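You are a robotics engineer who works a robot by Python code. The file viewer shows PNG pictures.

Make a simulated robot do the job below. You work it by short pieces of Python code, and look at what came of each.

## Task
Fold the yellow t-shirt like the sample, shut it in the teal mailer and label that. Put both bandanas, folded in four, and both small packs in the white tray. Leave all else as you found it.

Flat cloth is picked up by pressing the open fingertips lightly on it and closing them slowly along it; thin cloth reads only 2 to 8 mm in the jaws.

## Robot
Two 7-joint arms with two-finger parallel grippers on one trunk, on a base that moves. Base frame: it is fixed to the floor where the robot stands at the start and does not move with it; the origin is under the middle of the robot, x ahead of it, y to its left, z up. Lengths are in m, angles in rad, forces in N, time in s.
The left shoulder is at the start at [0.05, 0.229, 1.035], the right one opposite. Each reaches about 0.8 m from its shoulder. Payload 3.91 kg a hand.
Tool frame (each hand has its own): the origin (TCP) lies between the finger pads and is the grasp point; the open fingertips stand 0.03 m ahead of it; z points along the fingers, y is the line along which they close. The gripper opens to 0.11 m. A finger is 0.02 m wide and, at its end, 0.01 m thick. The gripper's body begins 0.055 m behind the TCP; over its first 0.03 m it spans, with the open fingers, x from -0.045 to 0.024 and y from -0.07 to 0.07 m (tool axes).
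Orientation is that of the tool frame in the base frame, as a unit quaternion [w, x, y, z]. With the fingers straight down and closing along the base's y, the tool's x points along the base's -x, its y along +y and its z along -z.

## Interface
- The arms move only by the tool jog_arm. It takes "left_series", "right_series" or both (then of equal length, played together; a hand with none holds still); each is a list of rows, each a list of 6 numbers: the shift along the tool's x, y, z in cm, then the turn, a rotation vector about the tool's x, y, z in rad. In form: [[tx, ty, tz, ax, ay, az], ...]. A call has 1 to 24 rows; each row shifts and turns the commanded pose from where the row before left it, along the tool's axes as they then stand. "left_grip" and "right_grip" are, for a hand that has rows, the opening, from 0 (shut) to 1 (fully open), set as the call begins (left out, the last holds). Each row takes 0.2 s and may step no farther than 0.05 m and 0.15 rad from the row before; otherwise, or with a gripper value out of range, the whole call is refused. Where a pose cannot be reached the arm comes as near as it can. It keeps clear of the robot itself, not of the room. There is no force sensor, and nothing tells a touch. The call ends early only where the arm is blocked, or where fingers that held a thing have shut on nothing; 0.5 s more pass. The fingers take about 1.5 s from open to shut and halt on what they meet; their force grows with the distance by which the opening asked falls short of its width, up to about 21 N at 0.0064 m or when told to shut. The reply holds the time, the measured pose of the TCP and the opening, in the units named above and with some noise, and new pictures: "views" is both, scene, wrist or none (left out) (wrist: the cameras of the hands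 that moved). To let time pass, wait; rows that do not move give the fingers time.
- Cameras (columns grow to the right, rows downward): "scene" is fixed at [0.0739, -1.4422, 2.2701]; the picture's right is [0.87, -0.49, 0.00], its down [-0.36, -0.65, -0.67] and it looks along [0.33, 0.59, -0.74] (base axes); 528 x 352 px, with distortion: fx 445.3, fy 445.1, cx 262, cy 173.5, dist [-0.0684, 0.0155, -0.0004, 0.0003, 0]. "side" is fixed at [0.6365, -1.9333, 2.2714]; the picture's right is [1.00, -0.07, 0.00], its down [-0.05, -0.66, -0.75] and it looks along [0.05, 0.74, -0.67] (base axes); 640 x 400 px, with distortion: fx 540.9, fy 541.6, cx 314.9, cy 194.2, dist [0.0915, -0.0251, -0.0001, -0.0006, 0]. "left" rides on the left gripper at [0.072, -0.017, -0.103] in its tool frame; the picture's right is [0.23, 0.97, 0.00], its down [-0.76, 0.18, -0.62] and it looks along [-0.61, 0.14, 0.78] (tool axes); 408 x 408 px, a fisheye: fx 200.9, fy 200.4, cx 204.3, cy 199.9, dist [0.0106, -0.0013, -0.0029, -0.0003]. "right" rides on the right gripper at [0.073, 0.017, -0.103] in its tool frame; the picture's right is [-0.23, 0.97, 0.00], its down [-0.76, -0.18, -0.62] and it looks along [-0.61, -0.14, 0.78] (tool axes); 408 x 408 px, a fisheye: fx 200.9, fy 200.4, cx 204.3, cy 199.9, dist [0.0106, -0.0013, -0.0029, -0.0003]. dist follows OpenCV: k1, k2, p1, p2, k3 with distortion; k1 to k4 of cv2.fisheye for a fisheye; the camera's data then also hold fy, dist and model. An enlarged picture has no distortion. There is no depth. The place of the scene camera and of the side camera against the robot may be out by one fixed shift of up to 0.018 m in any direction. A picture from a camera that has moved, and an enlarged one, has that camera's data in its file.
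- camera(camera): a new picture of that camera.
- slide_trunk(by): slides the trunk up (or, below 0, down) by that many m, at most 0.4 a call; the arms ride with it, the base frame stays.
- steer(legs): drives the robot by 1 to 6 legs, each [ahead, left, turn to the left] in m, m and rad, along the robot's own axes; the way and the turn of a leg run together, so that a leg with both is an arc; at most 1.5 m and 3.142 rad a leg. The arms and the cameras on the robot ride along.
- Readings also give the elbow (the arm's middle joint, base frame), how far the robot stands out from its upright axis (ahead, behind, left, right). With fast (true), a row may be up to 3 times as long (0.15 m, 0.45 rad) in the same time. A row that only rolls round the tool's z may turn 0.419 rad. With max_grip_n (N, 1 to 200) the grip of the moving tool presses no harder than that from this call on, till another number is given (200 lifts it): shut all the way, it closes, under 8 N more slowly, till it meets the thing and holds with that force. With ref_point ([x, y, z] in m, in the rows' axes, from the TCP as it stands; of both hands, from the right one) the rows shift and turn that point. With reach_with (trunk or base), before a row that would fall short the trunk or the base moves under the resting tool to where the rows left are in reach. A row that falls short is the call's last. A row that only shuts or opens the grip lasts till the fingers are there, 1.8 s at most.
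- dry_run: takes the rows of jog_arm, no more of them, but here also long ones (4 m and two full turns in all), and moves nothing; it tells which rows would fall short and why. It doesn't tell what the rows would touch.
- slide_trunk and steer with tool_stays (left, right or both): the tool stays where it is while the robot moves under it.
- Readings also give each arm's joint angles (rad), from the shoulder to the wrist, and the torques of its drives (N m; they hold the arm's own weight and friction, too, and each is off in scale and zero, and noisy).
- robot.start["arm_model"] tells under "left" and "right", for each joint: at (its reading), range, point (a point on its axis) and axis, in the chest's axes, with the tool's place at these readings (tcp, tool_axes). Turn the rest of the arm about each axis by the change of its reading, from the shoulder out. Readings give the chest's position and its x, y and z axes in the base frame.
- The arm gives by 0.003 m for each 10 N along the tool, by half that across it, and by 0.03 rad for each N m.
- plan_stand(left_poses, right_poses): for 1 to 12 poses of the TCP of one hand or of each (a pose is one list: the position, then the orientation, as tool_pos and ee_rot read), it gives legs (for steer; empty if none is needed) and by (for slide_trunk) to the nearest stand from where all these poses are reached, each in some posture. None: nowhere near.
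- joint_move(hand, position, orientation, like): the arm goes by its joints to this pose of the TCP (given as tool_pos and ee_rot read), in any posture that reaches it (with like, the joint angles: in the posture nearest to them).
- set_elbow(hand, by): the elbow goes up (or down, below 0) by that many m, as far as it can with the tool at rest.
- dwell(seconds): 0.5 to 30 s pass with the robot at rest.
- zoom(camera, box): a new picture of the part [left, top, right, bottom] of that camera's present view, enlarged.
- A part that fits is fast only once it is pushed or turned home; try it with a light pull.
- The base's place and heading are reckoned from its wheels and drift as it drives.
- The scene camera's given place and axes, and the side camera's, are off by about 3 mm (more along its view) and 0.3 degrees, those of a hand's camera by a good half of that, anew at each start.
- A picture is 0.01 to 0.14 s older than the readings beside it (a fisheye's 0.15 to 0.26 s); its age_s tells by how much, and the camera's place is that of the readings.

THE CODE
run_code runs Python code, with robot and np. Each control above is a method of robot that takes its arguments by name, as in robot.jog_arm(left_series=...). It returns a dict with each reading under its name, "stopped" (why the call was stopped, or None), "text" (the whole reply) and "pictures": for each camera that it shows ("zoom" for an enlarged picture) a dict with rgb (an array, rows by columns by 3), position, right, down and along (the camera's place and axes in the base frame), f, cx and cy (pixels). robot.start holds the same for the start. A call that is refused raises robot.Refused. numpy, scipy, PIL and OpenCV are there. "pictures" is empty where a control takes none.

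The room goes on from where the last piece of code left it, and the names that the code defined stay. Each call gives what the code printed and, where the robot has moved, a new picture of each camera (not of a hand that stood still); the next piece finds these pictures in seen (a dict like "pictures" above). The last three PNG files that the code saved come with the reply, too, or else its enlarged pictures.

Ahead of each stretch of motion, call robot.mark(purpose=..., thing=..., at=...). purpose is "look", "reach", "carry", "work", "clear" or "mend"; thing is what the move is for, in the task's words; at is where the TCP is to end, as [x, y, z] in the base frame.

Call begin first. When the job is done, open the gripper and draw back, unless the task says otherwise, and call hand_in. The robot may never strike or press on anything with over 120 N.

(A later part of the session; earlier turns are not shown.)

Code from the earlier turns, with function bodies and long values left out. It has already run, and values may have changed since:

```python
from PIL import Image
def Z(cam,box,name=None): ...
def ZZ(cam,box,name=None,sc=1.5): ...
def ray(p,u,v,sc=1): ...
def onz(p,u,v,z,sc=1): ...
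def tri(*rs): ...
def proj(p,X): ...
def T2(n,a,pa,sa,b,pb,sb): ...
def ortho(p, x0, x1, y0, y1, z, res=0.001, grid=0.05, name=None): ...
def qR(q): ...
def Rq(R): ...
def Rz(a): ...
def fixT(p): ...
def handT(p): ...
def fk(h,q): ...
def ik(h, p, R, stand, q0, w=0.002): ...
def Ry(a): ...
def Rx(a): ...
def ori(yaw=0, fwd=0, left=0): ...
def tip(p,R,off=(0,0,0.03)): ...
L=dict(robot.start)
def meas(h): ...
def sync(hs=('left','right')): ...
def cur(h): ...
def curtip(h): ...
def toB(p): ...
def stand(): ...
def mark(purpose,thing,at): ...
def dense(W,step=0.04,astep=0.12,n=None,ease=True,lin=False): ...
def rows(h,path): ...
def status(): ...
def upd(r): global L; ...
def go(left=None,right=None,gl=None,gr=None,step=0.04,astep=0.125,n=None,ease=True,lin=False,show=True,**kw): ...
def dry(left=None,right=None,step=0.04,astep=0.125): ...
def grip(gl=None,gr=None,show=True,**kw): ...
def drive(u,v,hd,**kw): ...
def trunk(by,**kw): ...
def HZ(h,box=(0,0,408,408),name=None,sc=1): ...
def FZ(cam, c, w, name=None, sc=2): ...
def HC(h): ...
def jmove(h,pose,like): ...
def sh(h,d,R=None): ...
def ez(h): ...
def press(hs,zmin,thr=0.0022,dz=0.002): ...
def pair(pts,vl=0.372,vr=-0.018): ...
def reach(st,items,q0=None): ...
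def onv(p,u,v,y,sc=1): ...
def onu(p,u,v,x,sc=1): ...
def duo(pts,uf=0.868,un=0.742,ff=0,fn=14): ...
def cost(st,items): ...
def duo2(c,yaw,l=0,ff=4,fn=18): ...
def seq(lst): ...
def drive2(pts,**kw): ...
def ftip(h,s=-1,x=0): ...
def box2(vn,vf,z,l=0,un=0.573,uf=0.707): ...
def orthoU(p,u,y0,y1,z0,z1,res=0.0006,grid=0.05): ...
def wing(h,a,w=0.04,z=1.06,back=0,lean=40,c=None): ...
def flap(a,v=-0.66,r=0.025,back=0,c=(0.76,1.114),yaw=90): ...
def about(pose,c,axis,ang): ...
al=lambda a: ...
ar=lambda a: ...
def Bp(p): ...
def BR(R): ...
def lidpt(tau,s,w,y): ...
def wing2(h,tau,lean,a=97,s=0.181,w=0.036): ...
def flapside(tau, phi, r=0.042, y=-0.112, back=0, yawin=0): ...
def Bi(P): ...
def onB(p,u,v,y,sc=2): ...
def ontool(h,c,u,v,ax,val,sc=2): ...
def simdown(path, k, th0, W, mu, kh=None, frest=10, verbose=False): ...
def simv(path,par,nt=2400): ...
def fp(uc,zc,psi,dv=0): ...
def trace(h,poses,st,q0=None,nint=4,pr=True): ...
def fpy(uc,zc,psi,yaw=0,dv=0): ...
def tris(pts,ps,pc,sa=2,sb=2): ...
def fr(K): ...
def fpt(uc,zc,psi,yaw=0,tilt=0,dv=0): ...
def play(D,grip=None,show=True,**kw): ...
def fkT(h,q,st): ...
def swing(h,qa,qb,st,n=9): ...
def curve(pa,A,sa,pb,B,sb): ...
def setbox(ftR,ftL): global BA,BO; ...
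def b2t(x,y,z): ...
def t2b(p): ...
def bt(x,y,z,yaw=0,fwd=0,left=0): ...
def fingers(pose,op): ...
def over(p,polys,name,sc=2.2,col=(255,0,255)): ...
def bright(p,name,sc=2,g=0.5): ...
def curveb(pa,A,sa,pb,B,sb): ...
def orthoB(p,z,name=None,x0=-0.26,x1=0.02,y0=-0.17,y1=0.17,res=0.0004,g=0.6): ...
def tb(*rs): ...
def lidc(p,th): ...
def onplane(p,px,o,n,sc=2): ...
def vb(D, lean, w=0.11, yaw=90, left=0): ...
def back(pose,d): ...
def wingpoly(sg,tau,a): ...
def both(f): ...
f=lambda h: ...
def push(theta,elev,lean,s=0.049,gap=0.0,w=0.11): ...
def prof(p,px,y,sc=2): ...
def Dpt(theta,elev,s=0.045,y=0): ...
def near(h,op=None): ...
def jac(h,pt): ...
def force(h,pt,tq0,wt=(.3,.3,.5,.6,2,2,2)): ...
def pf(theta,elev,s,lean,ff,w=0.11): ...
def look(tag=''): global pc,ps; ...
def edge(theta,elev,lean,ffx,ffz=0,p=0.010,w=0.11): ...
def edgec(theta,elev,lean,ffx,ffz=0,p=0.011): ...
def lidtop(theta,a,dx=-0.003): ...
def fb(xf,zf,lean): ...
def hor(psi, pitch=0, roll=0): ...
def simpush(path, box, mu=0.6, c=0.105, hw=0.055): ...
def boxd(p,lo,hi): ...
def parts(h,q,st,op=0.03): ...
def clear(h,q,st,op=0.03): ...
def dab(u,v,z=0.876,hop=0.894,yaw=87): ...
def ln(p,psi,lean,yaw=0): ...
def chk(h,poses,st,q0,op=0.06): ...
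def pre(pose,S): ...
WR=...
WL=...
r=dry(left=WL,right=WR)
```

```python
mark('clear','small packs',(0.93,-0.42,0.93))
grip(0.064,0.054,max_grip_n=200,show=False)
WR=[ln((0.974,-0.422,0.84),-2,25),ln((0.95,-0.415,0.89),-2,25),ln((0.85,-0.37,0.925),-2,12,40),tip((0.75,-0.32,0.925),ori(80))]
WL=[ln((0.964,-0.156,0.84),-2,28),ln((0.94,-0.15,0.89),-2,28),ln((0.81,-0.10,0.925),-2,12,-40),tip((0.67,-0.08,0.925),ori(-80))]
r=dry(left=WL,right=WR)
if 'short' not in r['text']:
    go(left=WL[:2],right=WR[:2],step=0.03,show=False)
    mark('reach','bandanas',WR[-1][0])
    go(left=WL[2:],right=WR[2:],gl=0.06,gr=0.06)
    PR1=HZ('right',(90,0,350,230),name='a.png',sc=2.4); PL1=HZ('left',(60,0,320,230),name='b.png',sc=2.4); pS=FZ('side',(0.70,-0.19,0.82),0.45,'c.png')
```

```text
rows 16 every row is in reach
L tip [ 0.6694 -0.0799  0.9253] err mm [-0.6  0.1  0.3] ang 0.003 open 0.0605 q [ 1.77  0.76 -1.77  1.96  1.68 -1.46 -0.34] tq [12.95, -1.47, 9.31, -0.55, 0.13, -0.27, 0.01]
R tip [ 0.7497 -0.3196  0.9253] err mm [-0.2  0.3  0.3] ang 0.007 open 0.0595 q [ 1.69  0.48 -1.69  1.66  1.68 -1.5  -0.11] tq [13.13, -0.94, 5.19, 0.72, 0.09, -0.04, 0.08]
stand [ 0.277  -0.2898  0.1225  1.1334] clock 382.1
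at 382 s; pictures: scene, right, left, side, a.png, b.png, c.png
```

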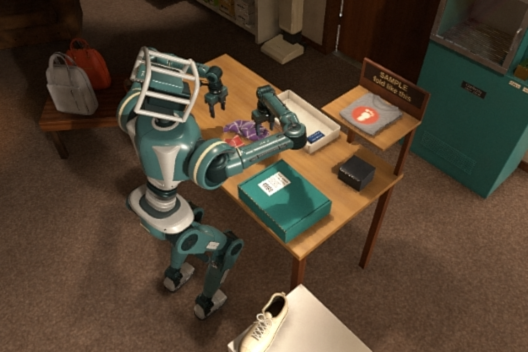

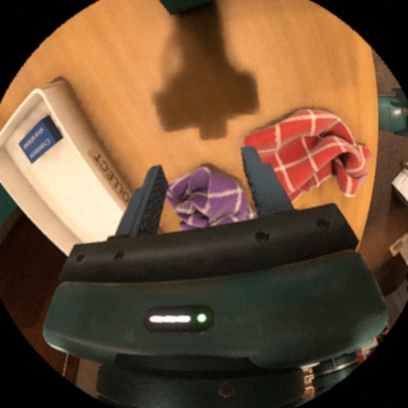

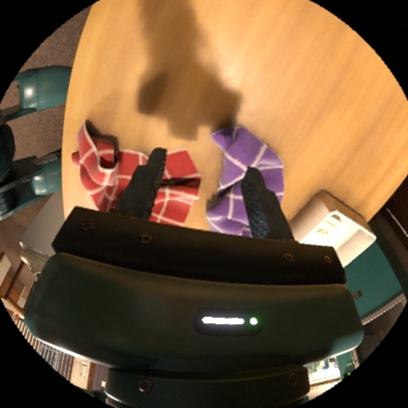

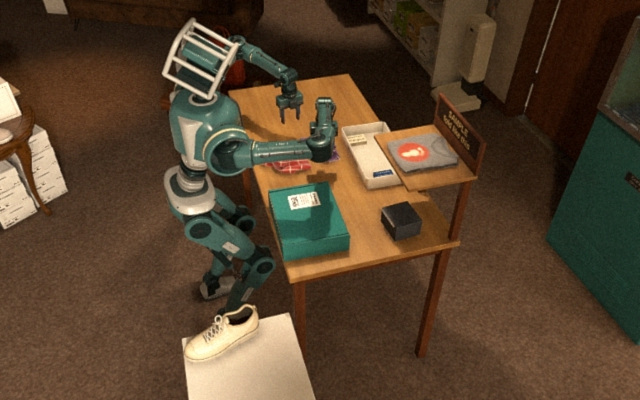

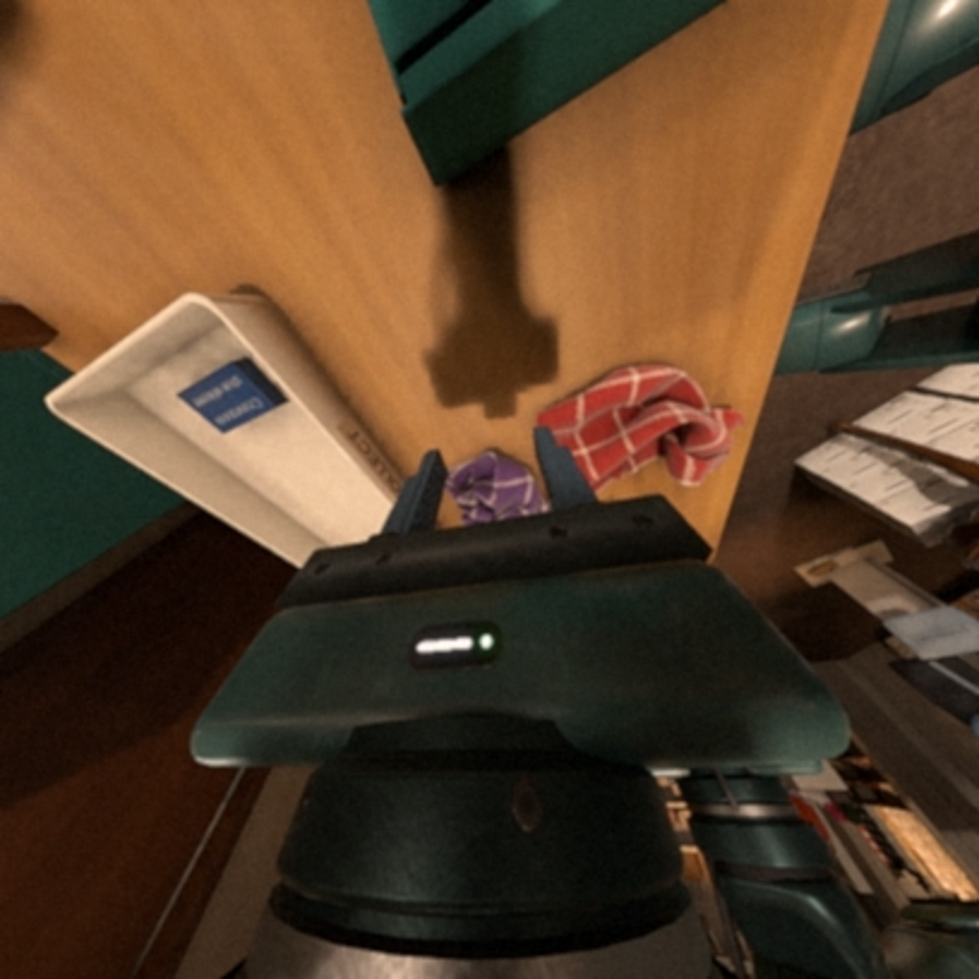

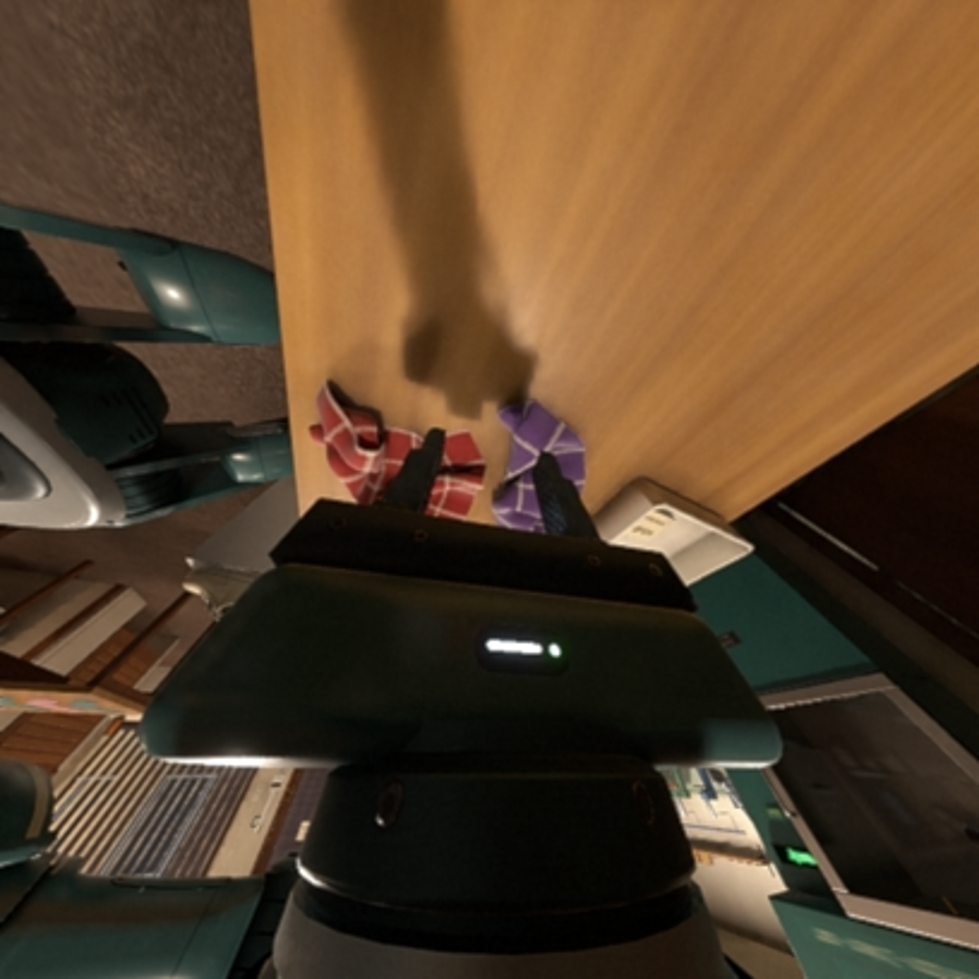

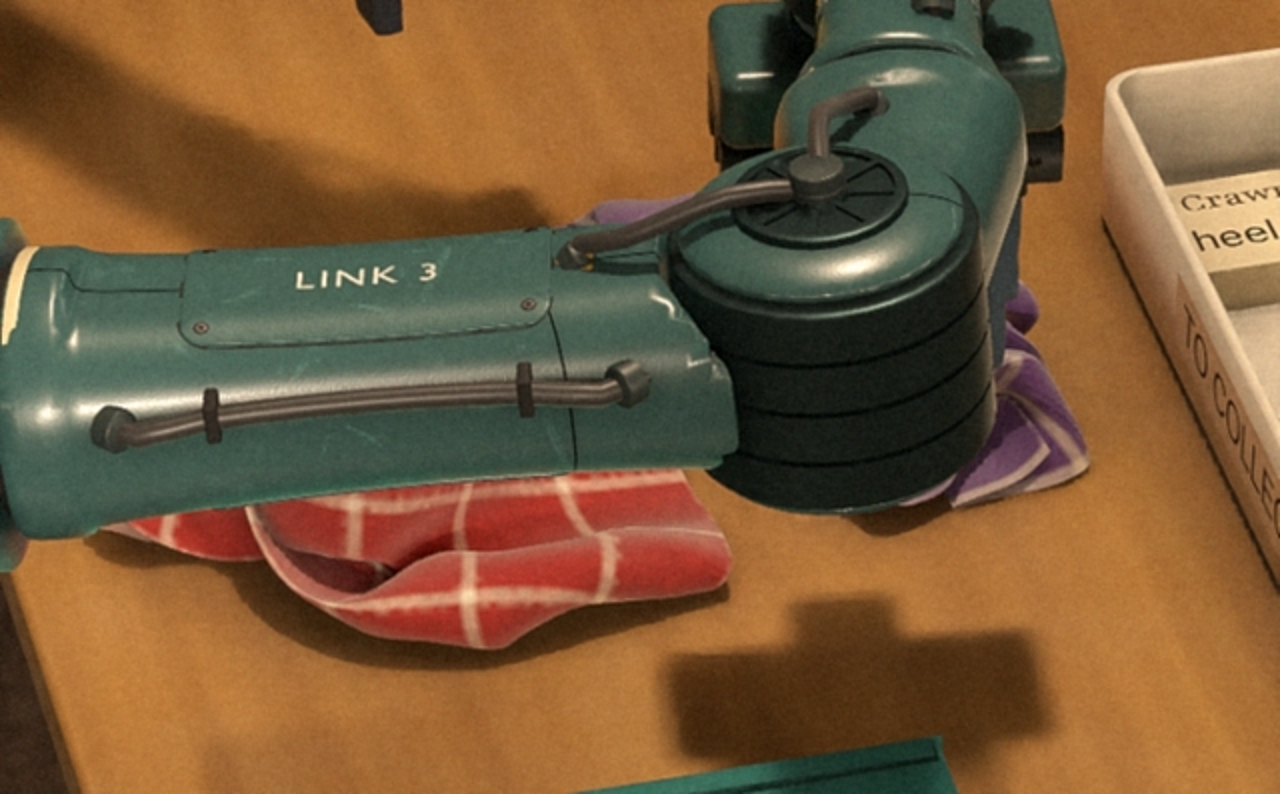

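```python
def AZ(h,c,w,name=None,sc=2.2):
    # enlarged hand-camera view about table point c, about w metres wide
    P=HC(h); uv=proj(P,np.array(c,float))[0]; d=np.linalg.norm(np.array(c)-P['position']); hw=w/2*P['f']/d
    return HZ(h,(float(max(0,uv[0]-hw)),float(max(0,uv[1]-hw)),float(min(408,uv[0]+hw)),float(min(408,uv[1]+hw))),name,sc)
PRa=AZ('right',(0.60,-0.22,0.82),0.22,'a.png'); PLa=AZ('left',(0.54,-0.17,0.82),0.15,'b.png'); PRb=AZ('right',(0.53,-0.17,0.82),0.12,'c.png')
```

```text
at 382 s; pictures: a.png, b.png, c.png
```

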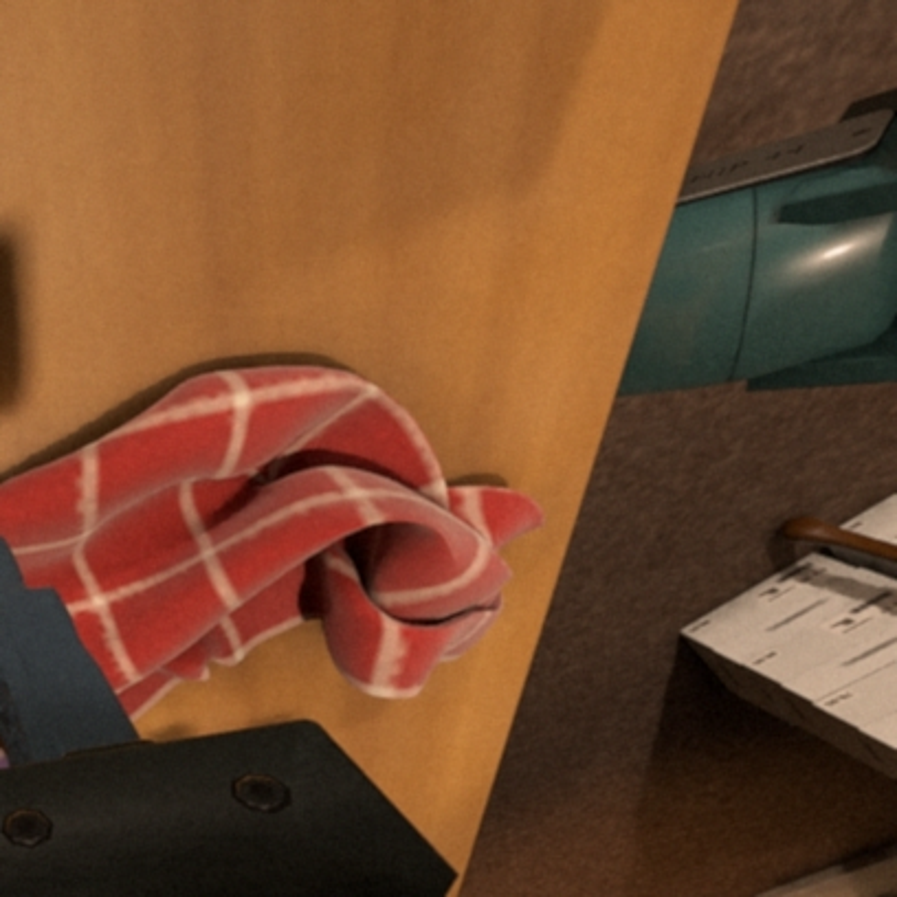

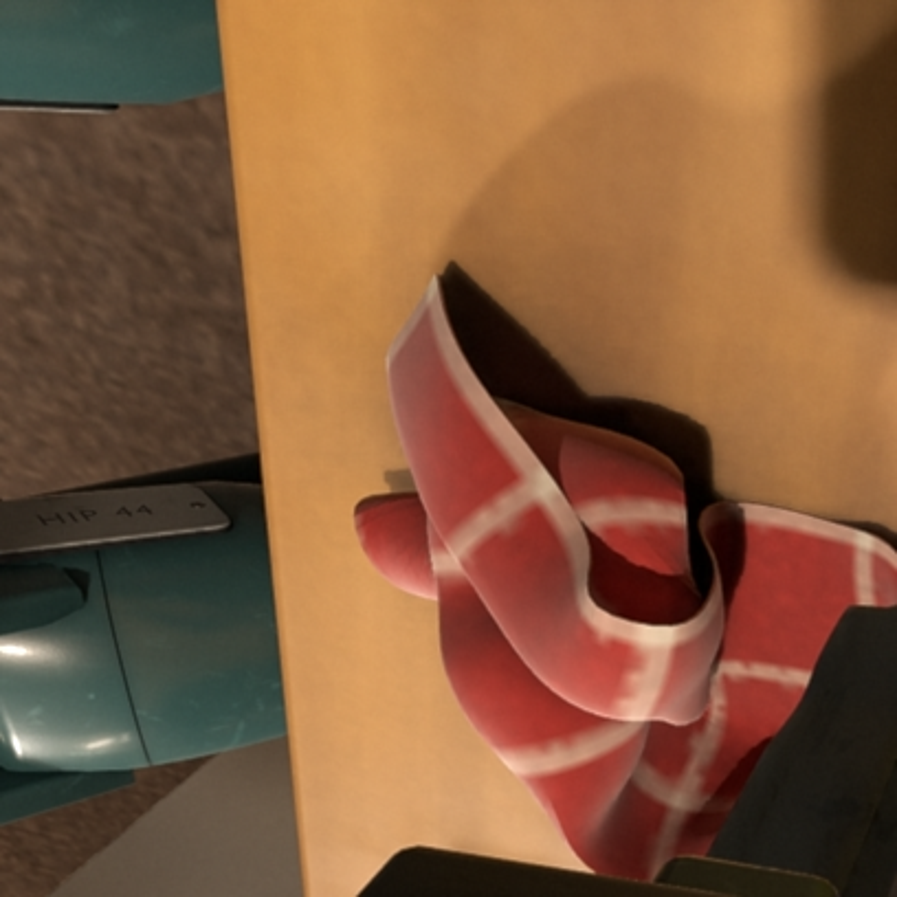

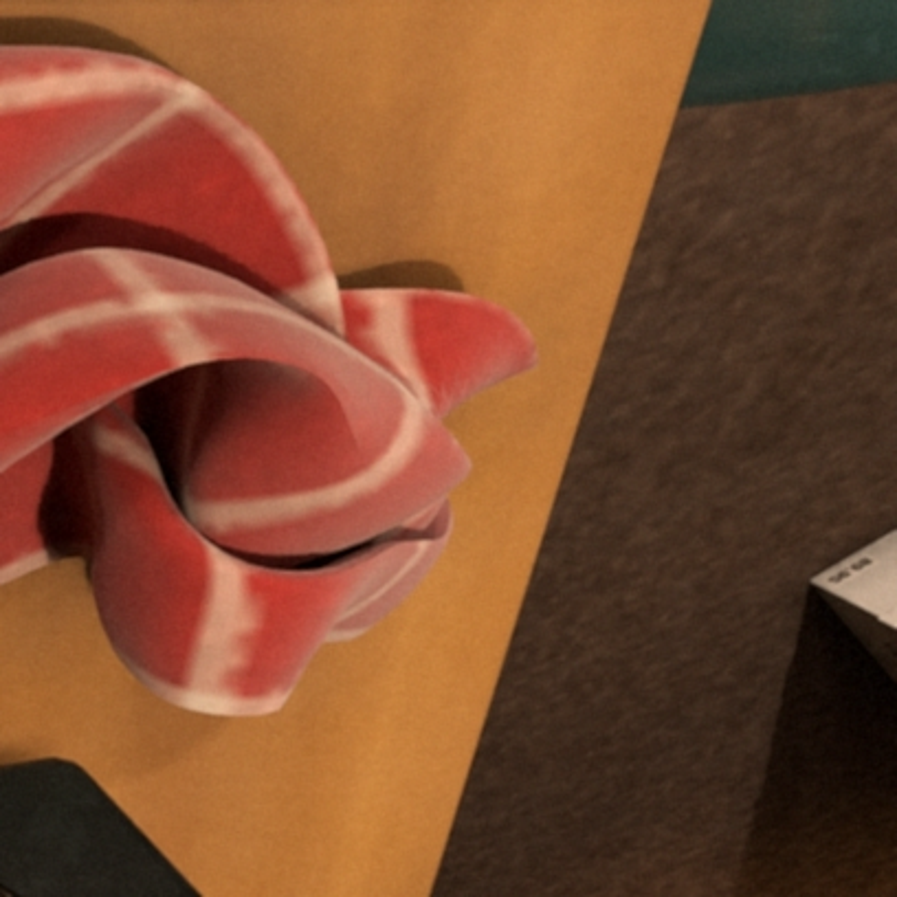

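```python
PRp=AZ('right',(0.81,-0.22,0.82),0.15,'a.png'); PLp=AZ('left',(0.74,-0.11,0.82),0.18,'b.png'); pC=FZ('scene',(0.80,-0.19,0.82),0.28,'c.png')
```

```text
at 382 s; pictures: a.png, b.png, c.png
```

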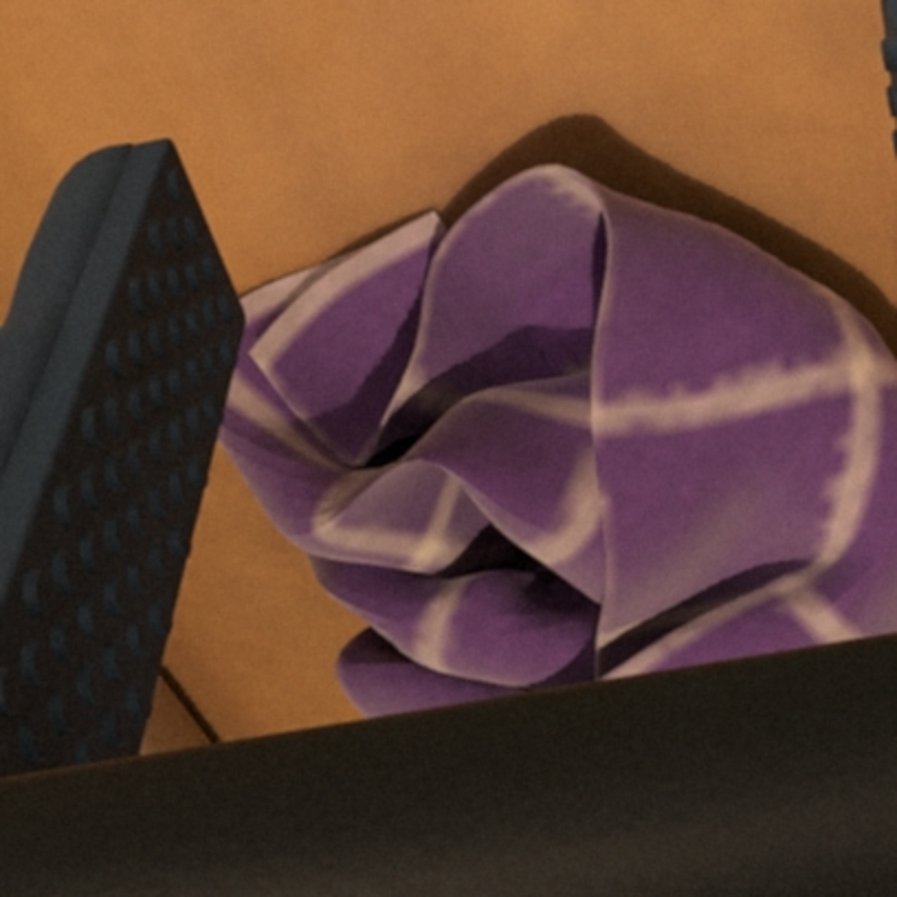

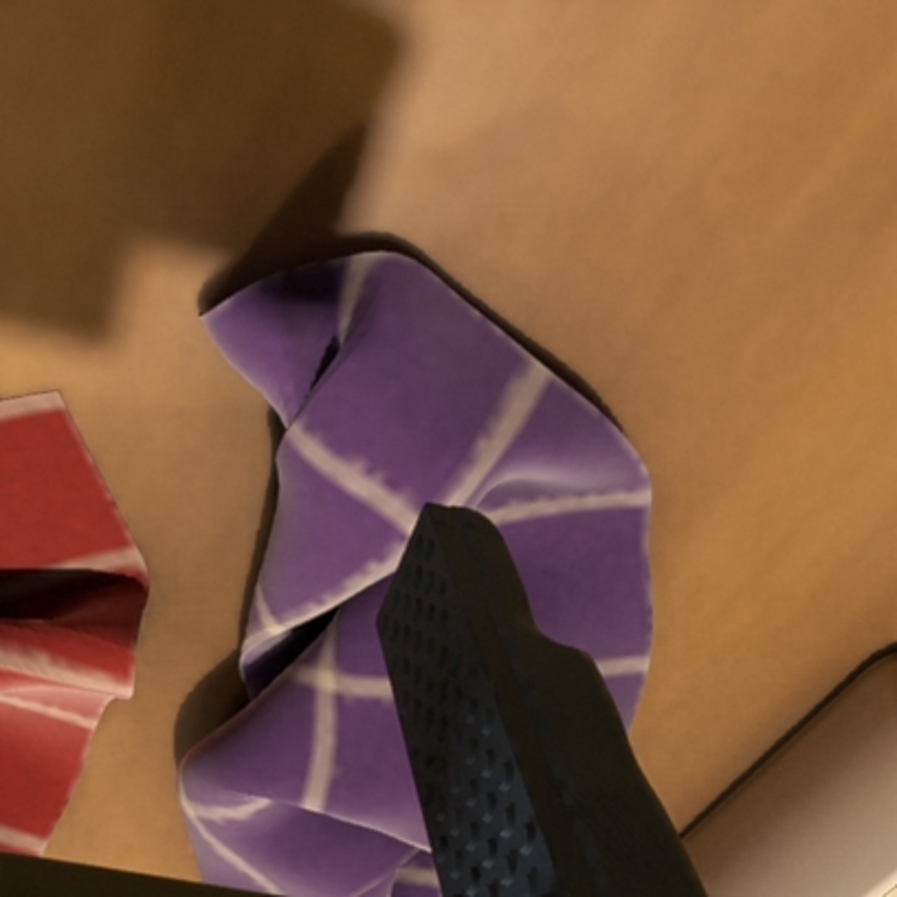

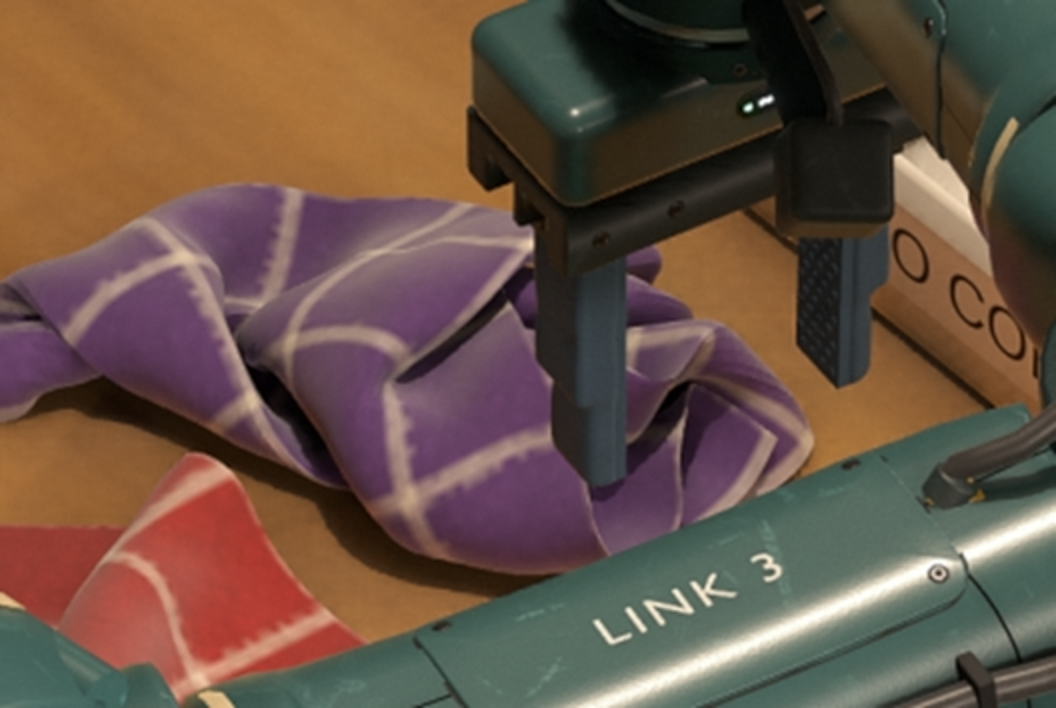

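```python
PLm=AZ('left',(0.61,-0.17,0.81),0.26,'a.png')
PRm=AZ('right',(0.62,-0.19,0.81),0.2,None)
a=ortho(PLm,0.46,0.74,-0.33,-0.07,0.806,res=0.0004,grid=0.02); b=ortho(PRm,0.46,0.74,-0.33,-0.07,0.806,res=0.0004,grid=0.02)
Image.fromarray(np.hstack([a,b])).save('b.png')
print('A',tri(ray(PLa,437,275,2.2),ray(PRb,335,637,2.2)))
print('A2',tri(ray(PLa,390,360,2.2),ray(PRb,445,545,2.2)))
print('loop',tri(ray(PLa,660,635,2.2),ray(PRb,205,705,2.2)))
for z in (0.803,0.81): print('A',onz(PLa,437,275,z,2.2).round(4),'B',onz(PLp,58,393,z,2.2).round(4))
pS=FZ('side',(0.58,-0.17,0.82),0.25,None); pC2=FZ('scene',(0.62,-0.17,0.82),0.25,'c.png')
```

```text
A (array([ 0.5184, -0.1239,  0.8155]), np.float64(0.0044))
A2 (array([ 0.5064, -0.1461,  0.8178]), np.float64(0.001))
loop (array([ 0.5779, -0.1623,  0.8578]), np.float64(0.0013))
A [ 0.5071 -0.1315  0.803 ] B [ 0.6607 -0.1244  0.803 ]
A [ 0.5107 -0.1282  0.81  ] B [ 0.6602 -0.1213  0.81  ]
at 382 s; pictures: a.png, b.png, c.png
```

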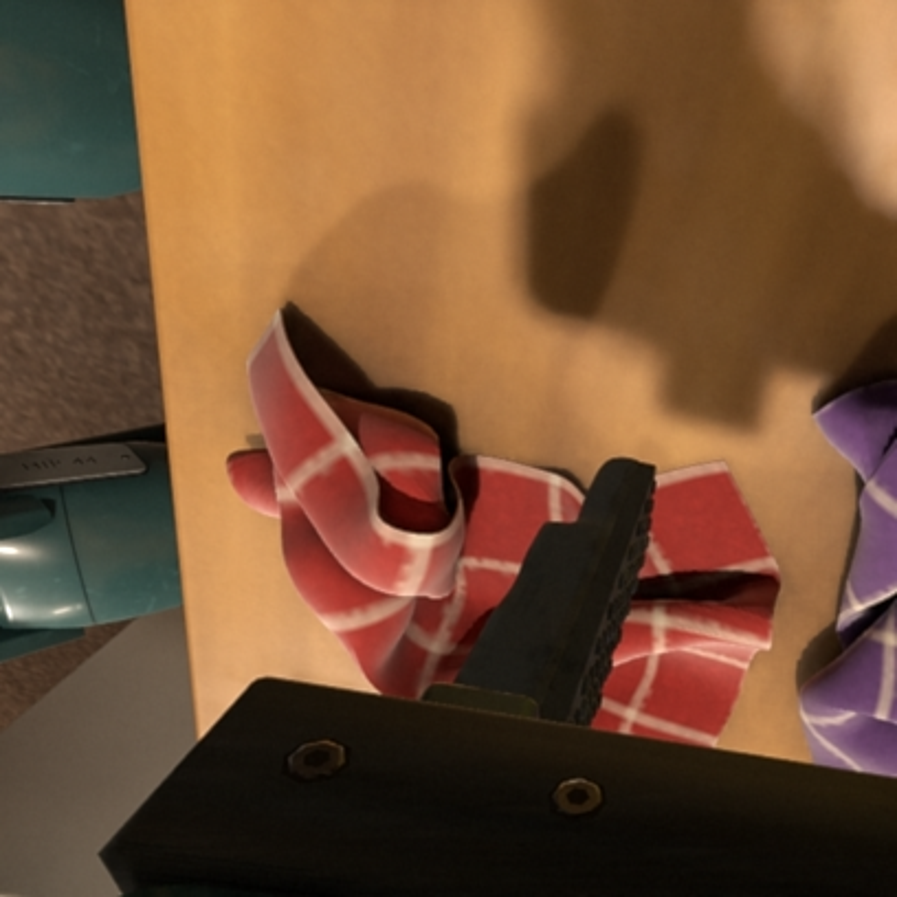

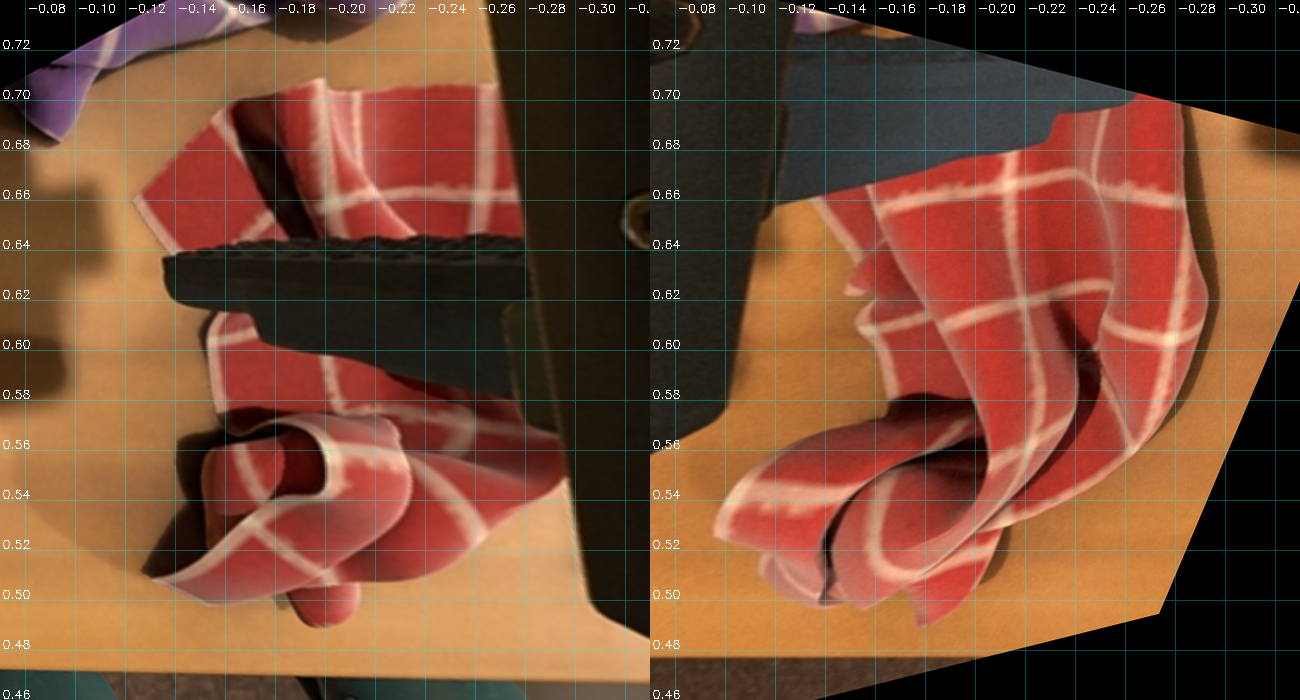

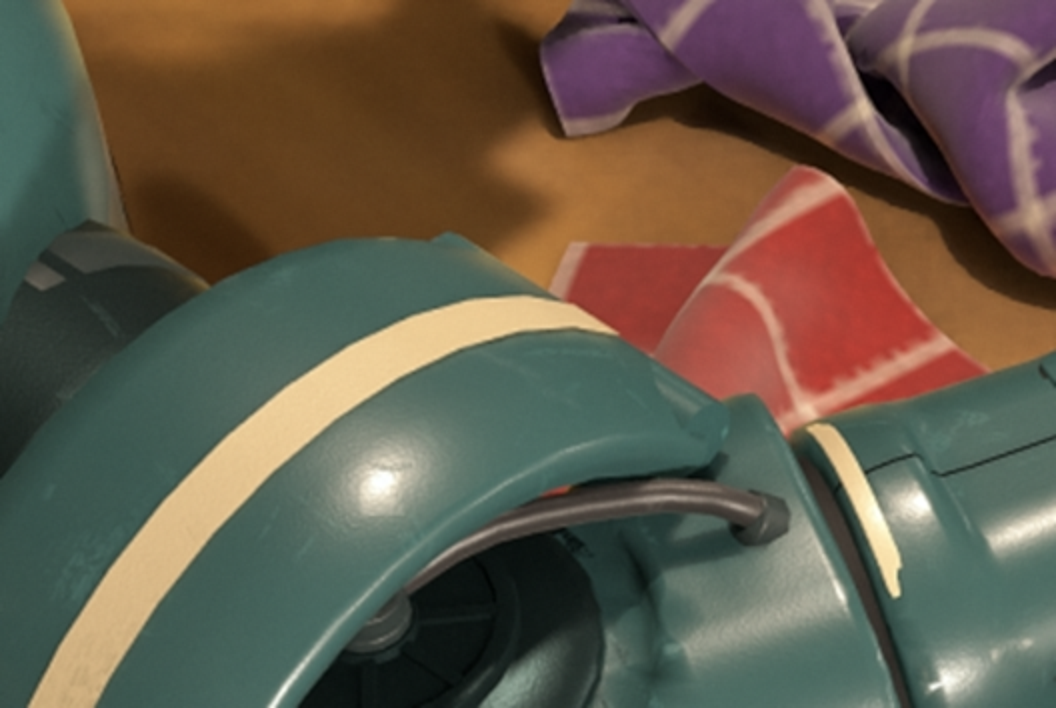

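```python
cA=np.array([0.510,-0.128,0.808]); cB=np.array([0.6607,-0.1244,0.803])
gB=cB+0.013*np.array([-0.78,-0.63,0])+0.006*np.array([0.66,-0.75,0]); gA=np.array([0.5177,-0.139,0.8])
WL=[tip((0.60,-0.09,0.915),ori(-60)),tip((0.54,-0.12,0.895),ori(-38)),tip((gA[0],gA[1],0.875),ori(-28))]
WR=[tip((0.735,-0.27,0.92),ori(130)),tip((0.69,-0.19,0.895),ori(185)),tip((gB[0],gB[1],0.865),ori(221))]
st=stand(); trace('left',WL,st); trace('right',WR,st)
r=dry(left=WL,right=WR)
```

```text
[ 0.6   -0.09   0.915] [ 1.78  0.84 -1.8   2.24  1.64 -1.43  0.21] 0.0000 elb [0.49 0.19 1.18]
    [ 0.54  -0.12   0.895] [ 1.74  0.78 -1.82  2.43  1.55 -1.39  0.85] 0.0000 elb [0.5  0.17 1.17]
    [ 0.518 -0.139  0.875] [ 1.68  0.69 -1.85  2.47  1.46 -1.37  1.17] 0.0006 elb [0.53 0.16 1.16]
    [ 0.735 -0.27   0.92 ] [ 1.66  0.35 -1.67  1.62  1.65 -1.5  -0.88] 0.0000 elb [ 0.66 -0.56  1.16]
    [ 0.69  -0.19   0.895] [ 1.61  0.11 -1.67  1.55  1.61 -1.48 -1.68] 0.0000 elb [ 0.66 -0.49  1.14]
    [ 0.655 -0.137  0.865] [ 1.55 -0.06 -1.7   1.46  1.57 -1.44 -2.21] 0.0000 elb [ 0.66 -0.44  1.12]
rows 21 every row is in reach
at 382 s; pictures: scene, side
```

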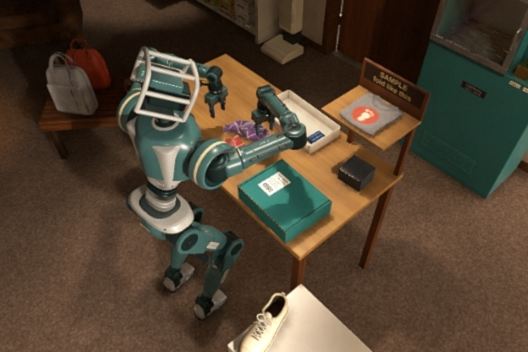

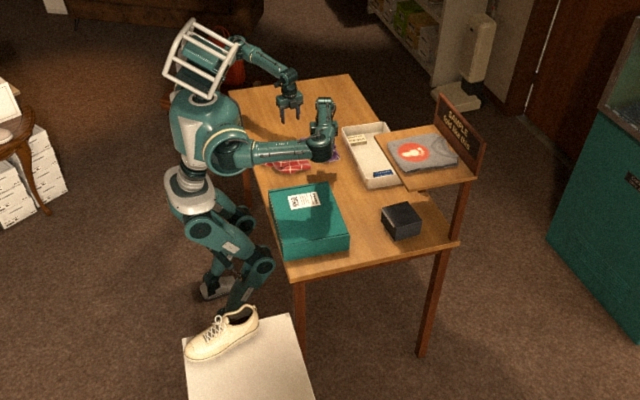

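```python
mark('reach','red bandana',(gB[0],gB[1],0.83))
go(left=WL,right=WR,gl=0.04,gr=0.038)
PLa2=AZ('left',(0.525,-0.145,0.82),0.12,None); PRb2=AZ('right',(0.66,-0.14,0.805),0.12,None)
over(PLa2,fingers(tip((gA[0],gA[1],0.803),ori(-28)),0.04),'a.png'); over(PRb2,fingers(tip((gB[0],gB[1],0.803),ori(221)),0.038),'b.png')
```

```text
L tip [ 0.5168 -0.1394  0.8749] err mm [-1.1 -0.4 -0.1] ang 0.004 open 0.0403 q [ 1.68  0.69 -1.86  2.48  1.44 -1.36  1.18] tq [10.56, 0.71, 7.41, 0.99, 0.0, -0.11, 0.01]
R tip [ 0.654  -0.1372  0.8652] err mm [-0.5 -0.1  0.2] ang 0.003 open 0.0375 q [ 1.54 -0.06 -1.7   1.45  1.56 -1.44 -2.22] tq [12.41, -1.58, 4.91, 0.9, 0.03, -0.06, 0.02]
stand [ 0.277  -0.2898  0.1225  1.1357] clock 386.9
at 387 s; pictures: scene, right, left, side, a.png, b.png
```

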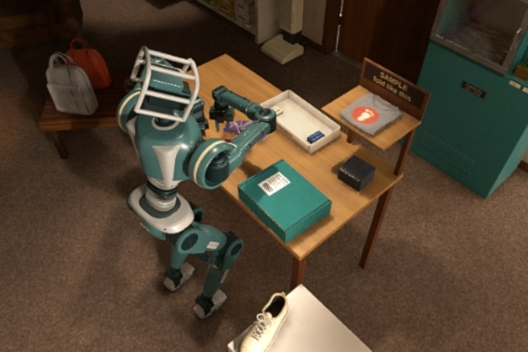

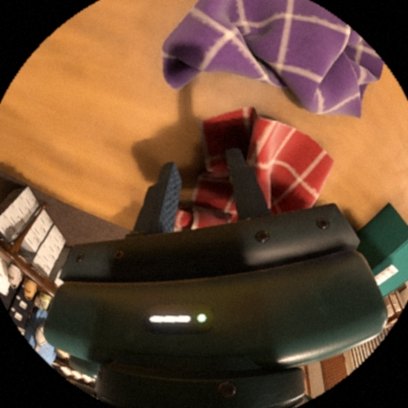

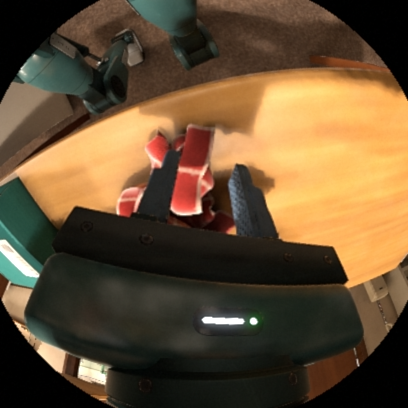

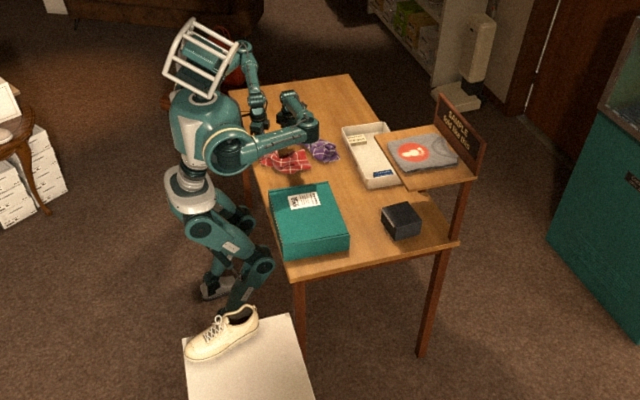

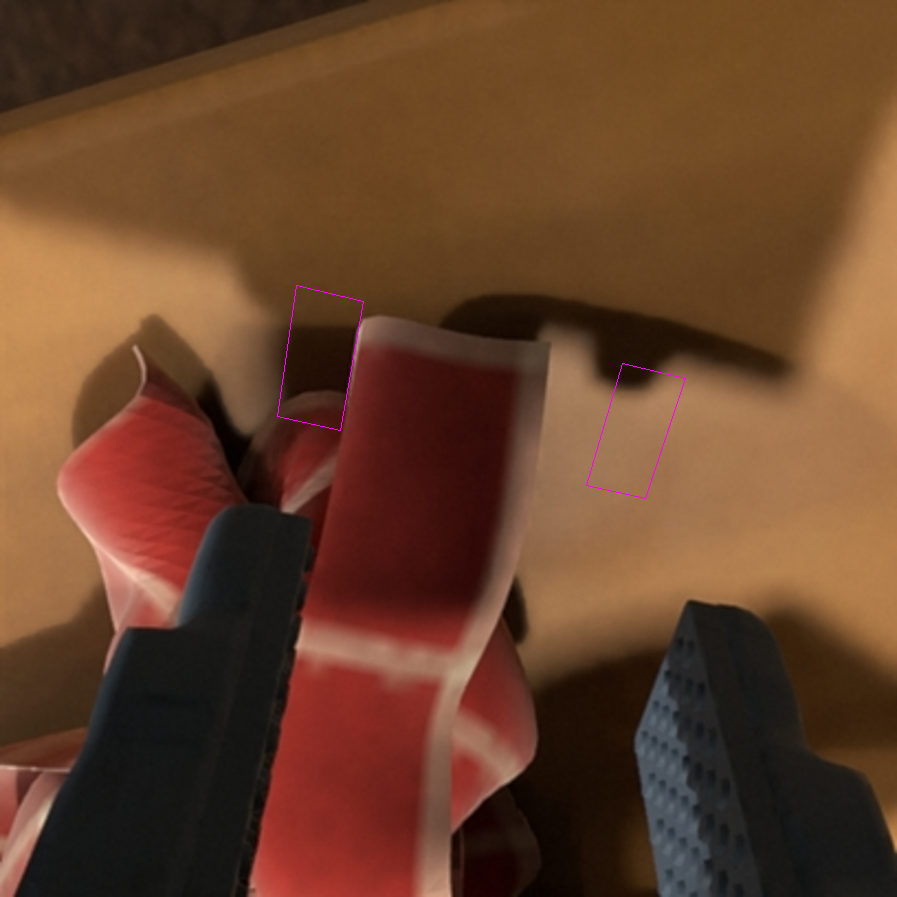

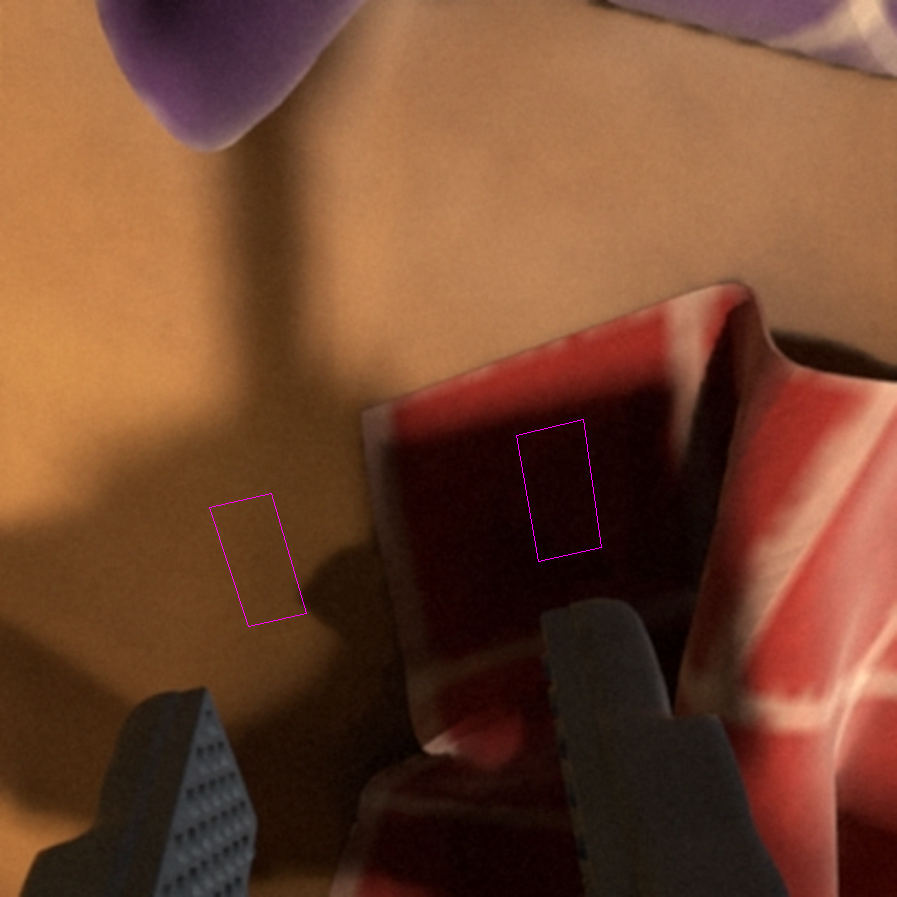

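```python
KA=tris({'A':((437,275),(549,343)),'A2':((390,360),(365,319)),'l1':((540,485),(460,668)),'l1b':((452,552),(300,637)),'C?':((357,510),(137,346))},PLa,PLa2,2.2,2.2)
bright(PLa2,'a.png',2.2,0.6)
```

```text
A [ 0.5105 -0.1273  0.8102] 0.0009
A2 [ 0.5004 -0.1515  0.8089] 0.0
l1 [ 0.5439 -0.1496  0.838 ] 0.001
l1b [ 0.5299 -0.1689  0.8437] 0.0009
C? [ 0.495  -0.1852  0.8154] 0.0025
at 387 s; pictures: a.png
```

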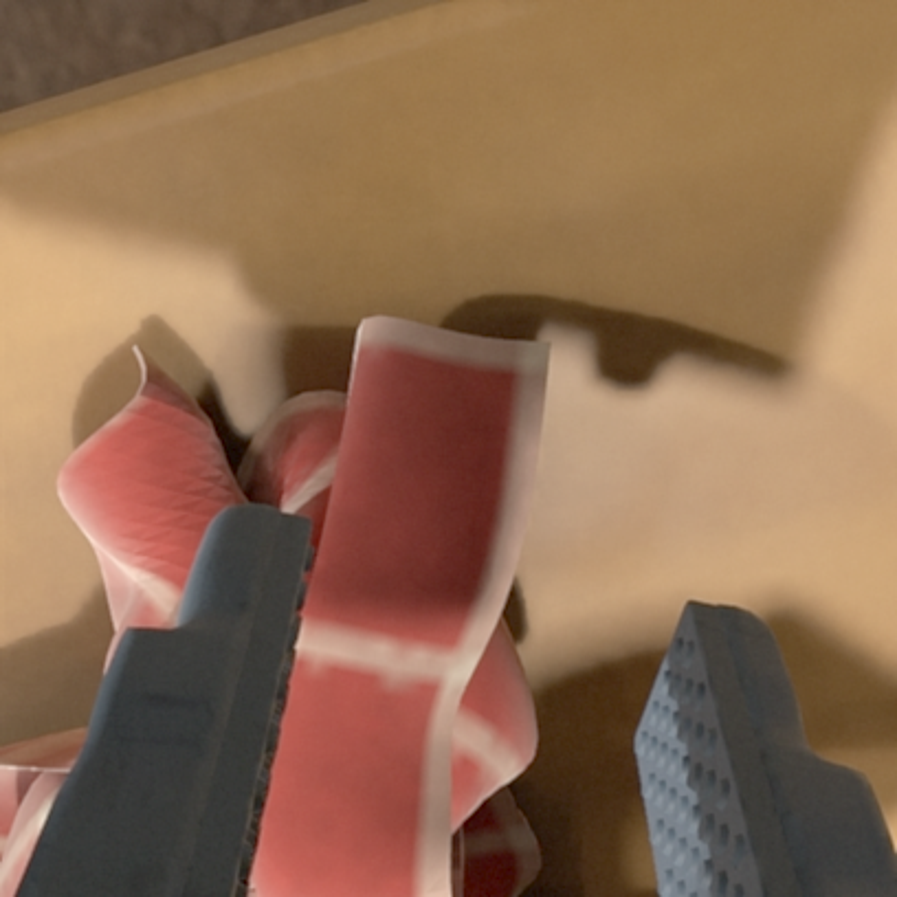

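```python
gA=np.array([0.516,-0.1398,0.803])
go(left=[tip(gA,ori(-28))],right=[tip((gB[0]+0.0005,gB[1]-0.001,0.803),ori(221))],step=0.018,show=False)
press(['right'],0.796)
p=AZ('left',(0.52,-0.145,0.81),0.1,None); bright(p,'a.png',1.8,0.6)
grip(0,0,max_grip_n=7.5)
p=AZ('left',(0.52,-0.145,0.81),0.1,None); bright(p,'b.png',1.8,0.6); p=AZ('right',(0.655,-0.14,0.81),0.1,None); bright(p,'c.png',1.8,0.6)
```

```text
[('right', np.float64(0.801), np.float64(2.3), [11.44, -2.34, 3.84, 1.08])]
L tip [ 0.5153 -0.1402  0.8034] err mm [-0.8 -0.5  0.4] ang 0.003 open 0.0065 q [ 1.51  0.65 -2.    2.4   1.18 -1.3   1.2 ] tq [10.22, 0.83, 6.67, 2.67, 0.09, -0.16, 0.0]
R tip [ 0.6543 -0.1382  0.8032] err mm [-0.8 -0.2  2.2] ang 0.006 open 0.0 q [ 1.43 -0.08 -1.78  1.4   1.46 -1.36 -2.24] tq [11.0, -2.14, 3.53, 1.44, 0.02, 0.18, 0.03]
stand [ 0.277  -0.2898  0.1225  1.1357] clock 394.2
at 394 s; pictures: scene, right, left, side, a.png, b.png, c.png
```

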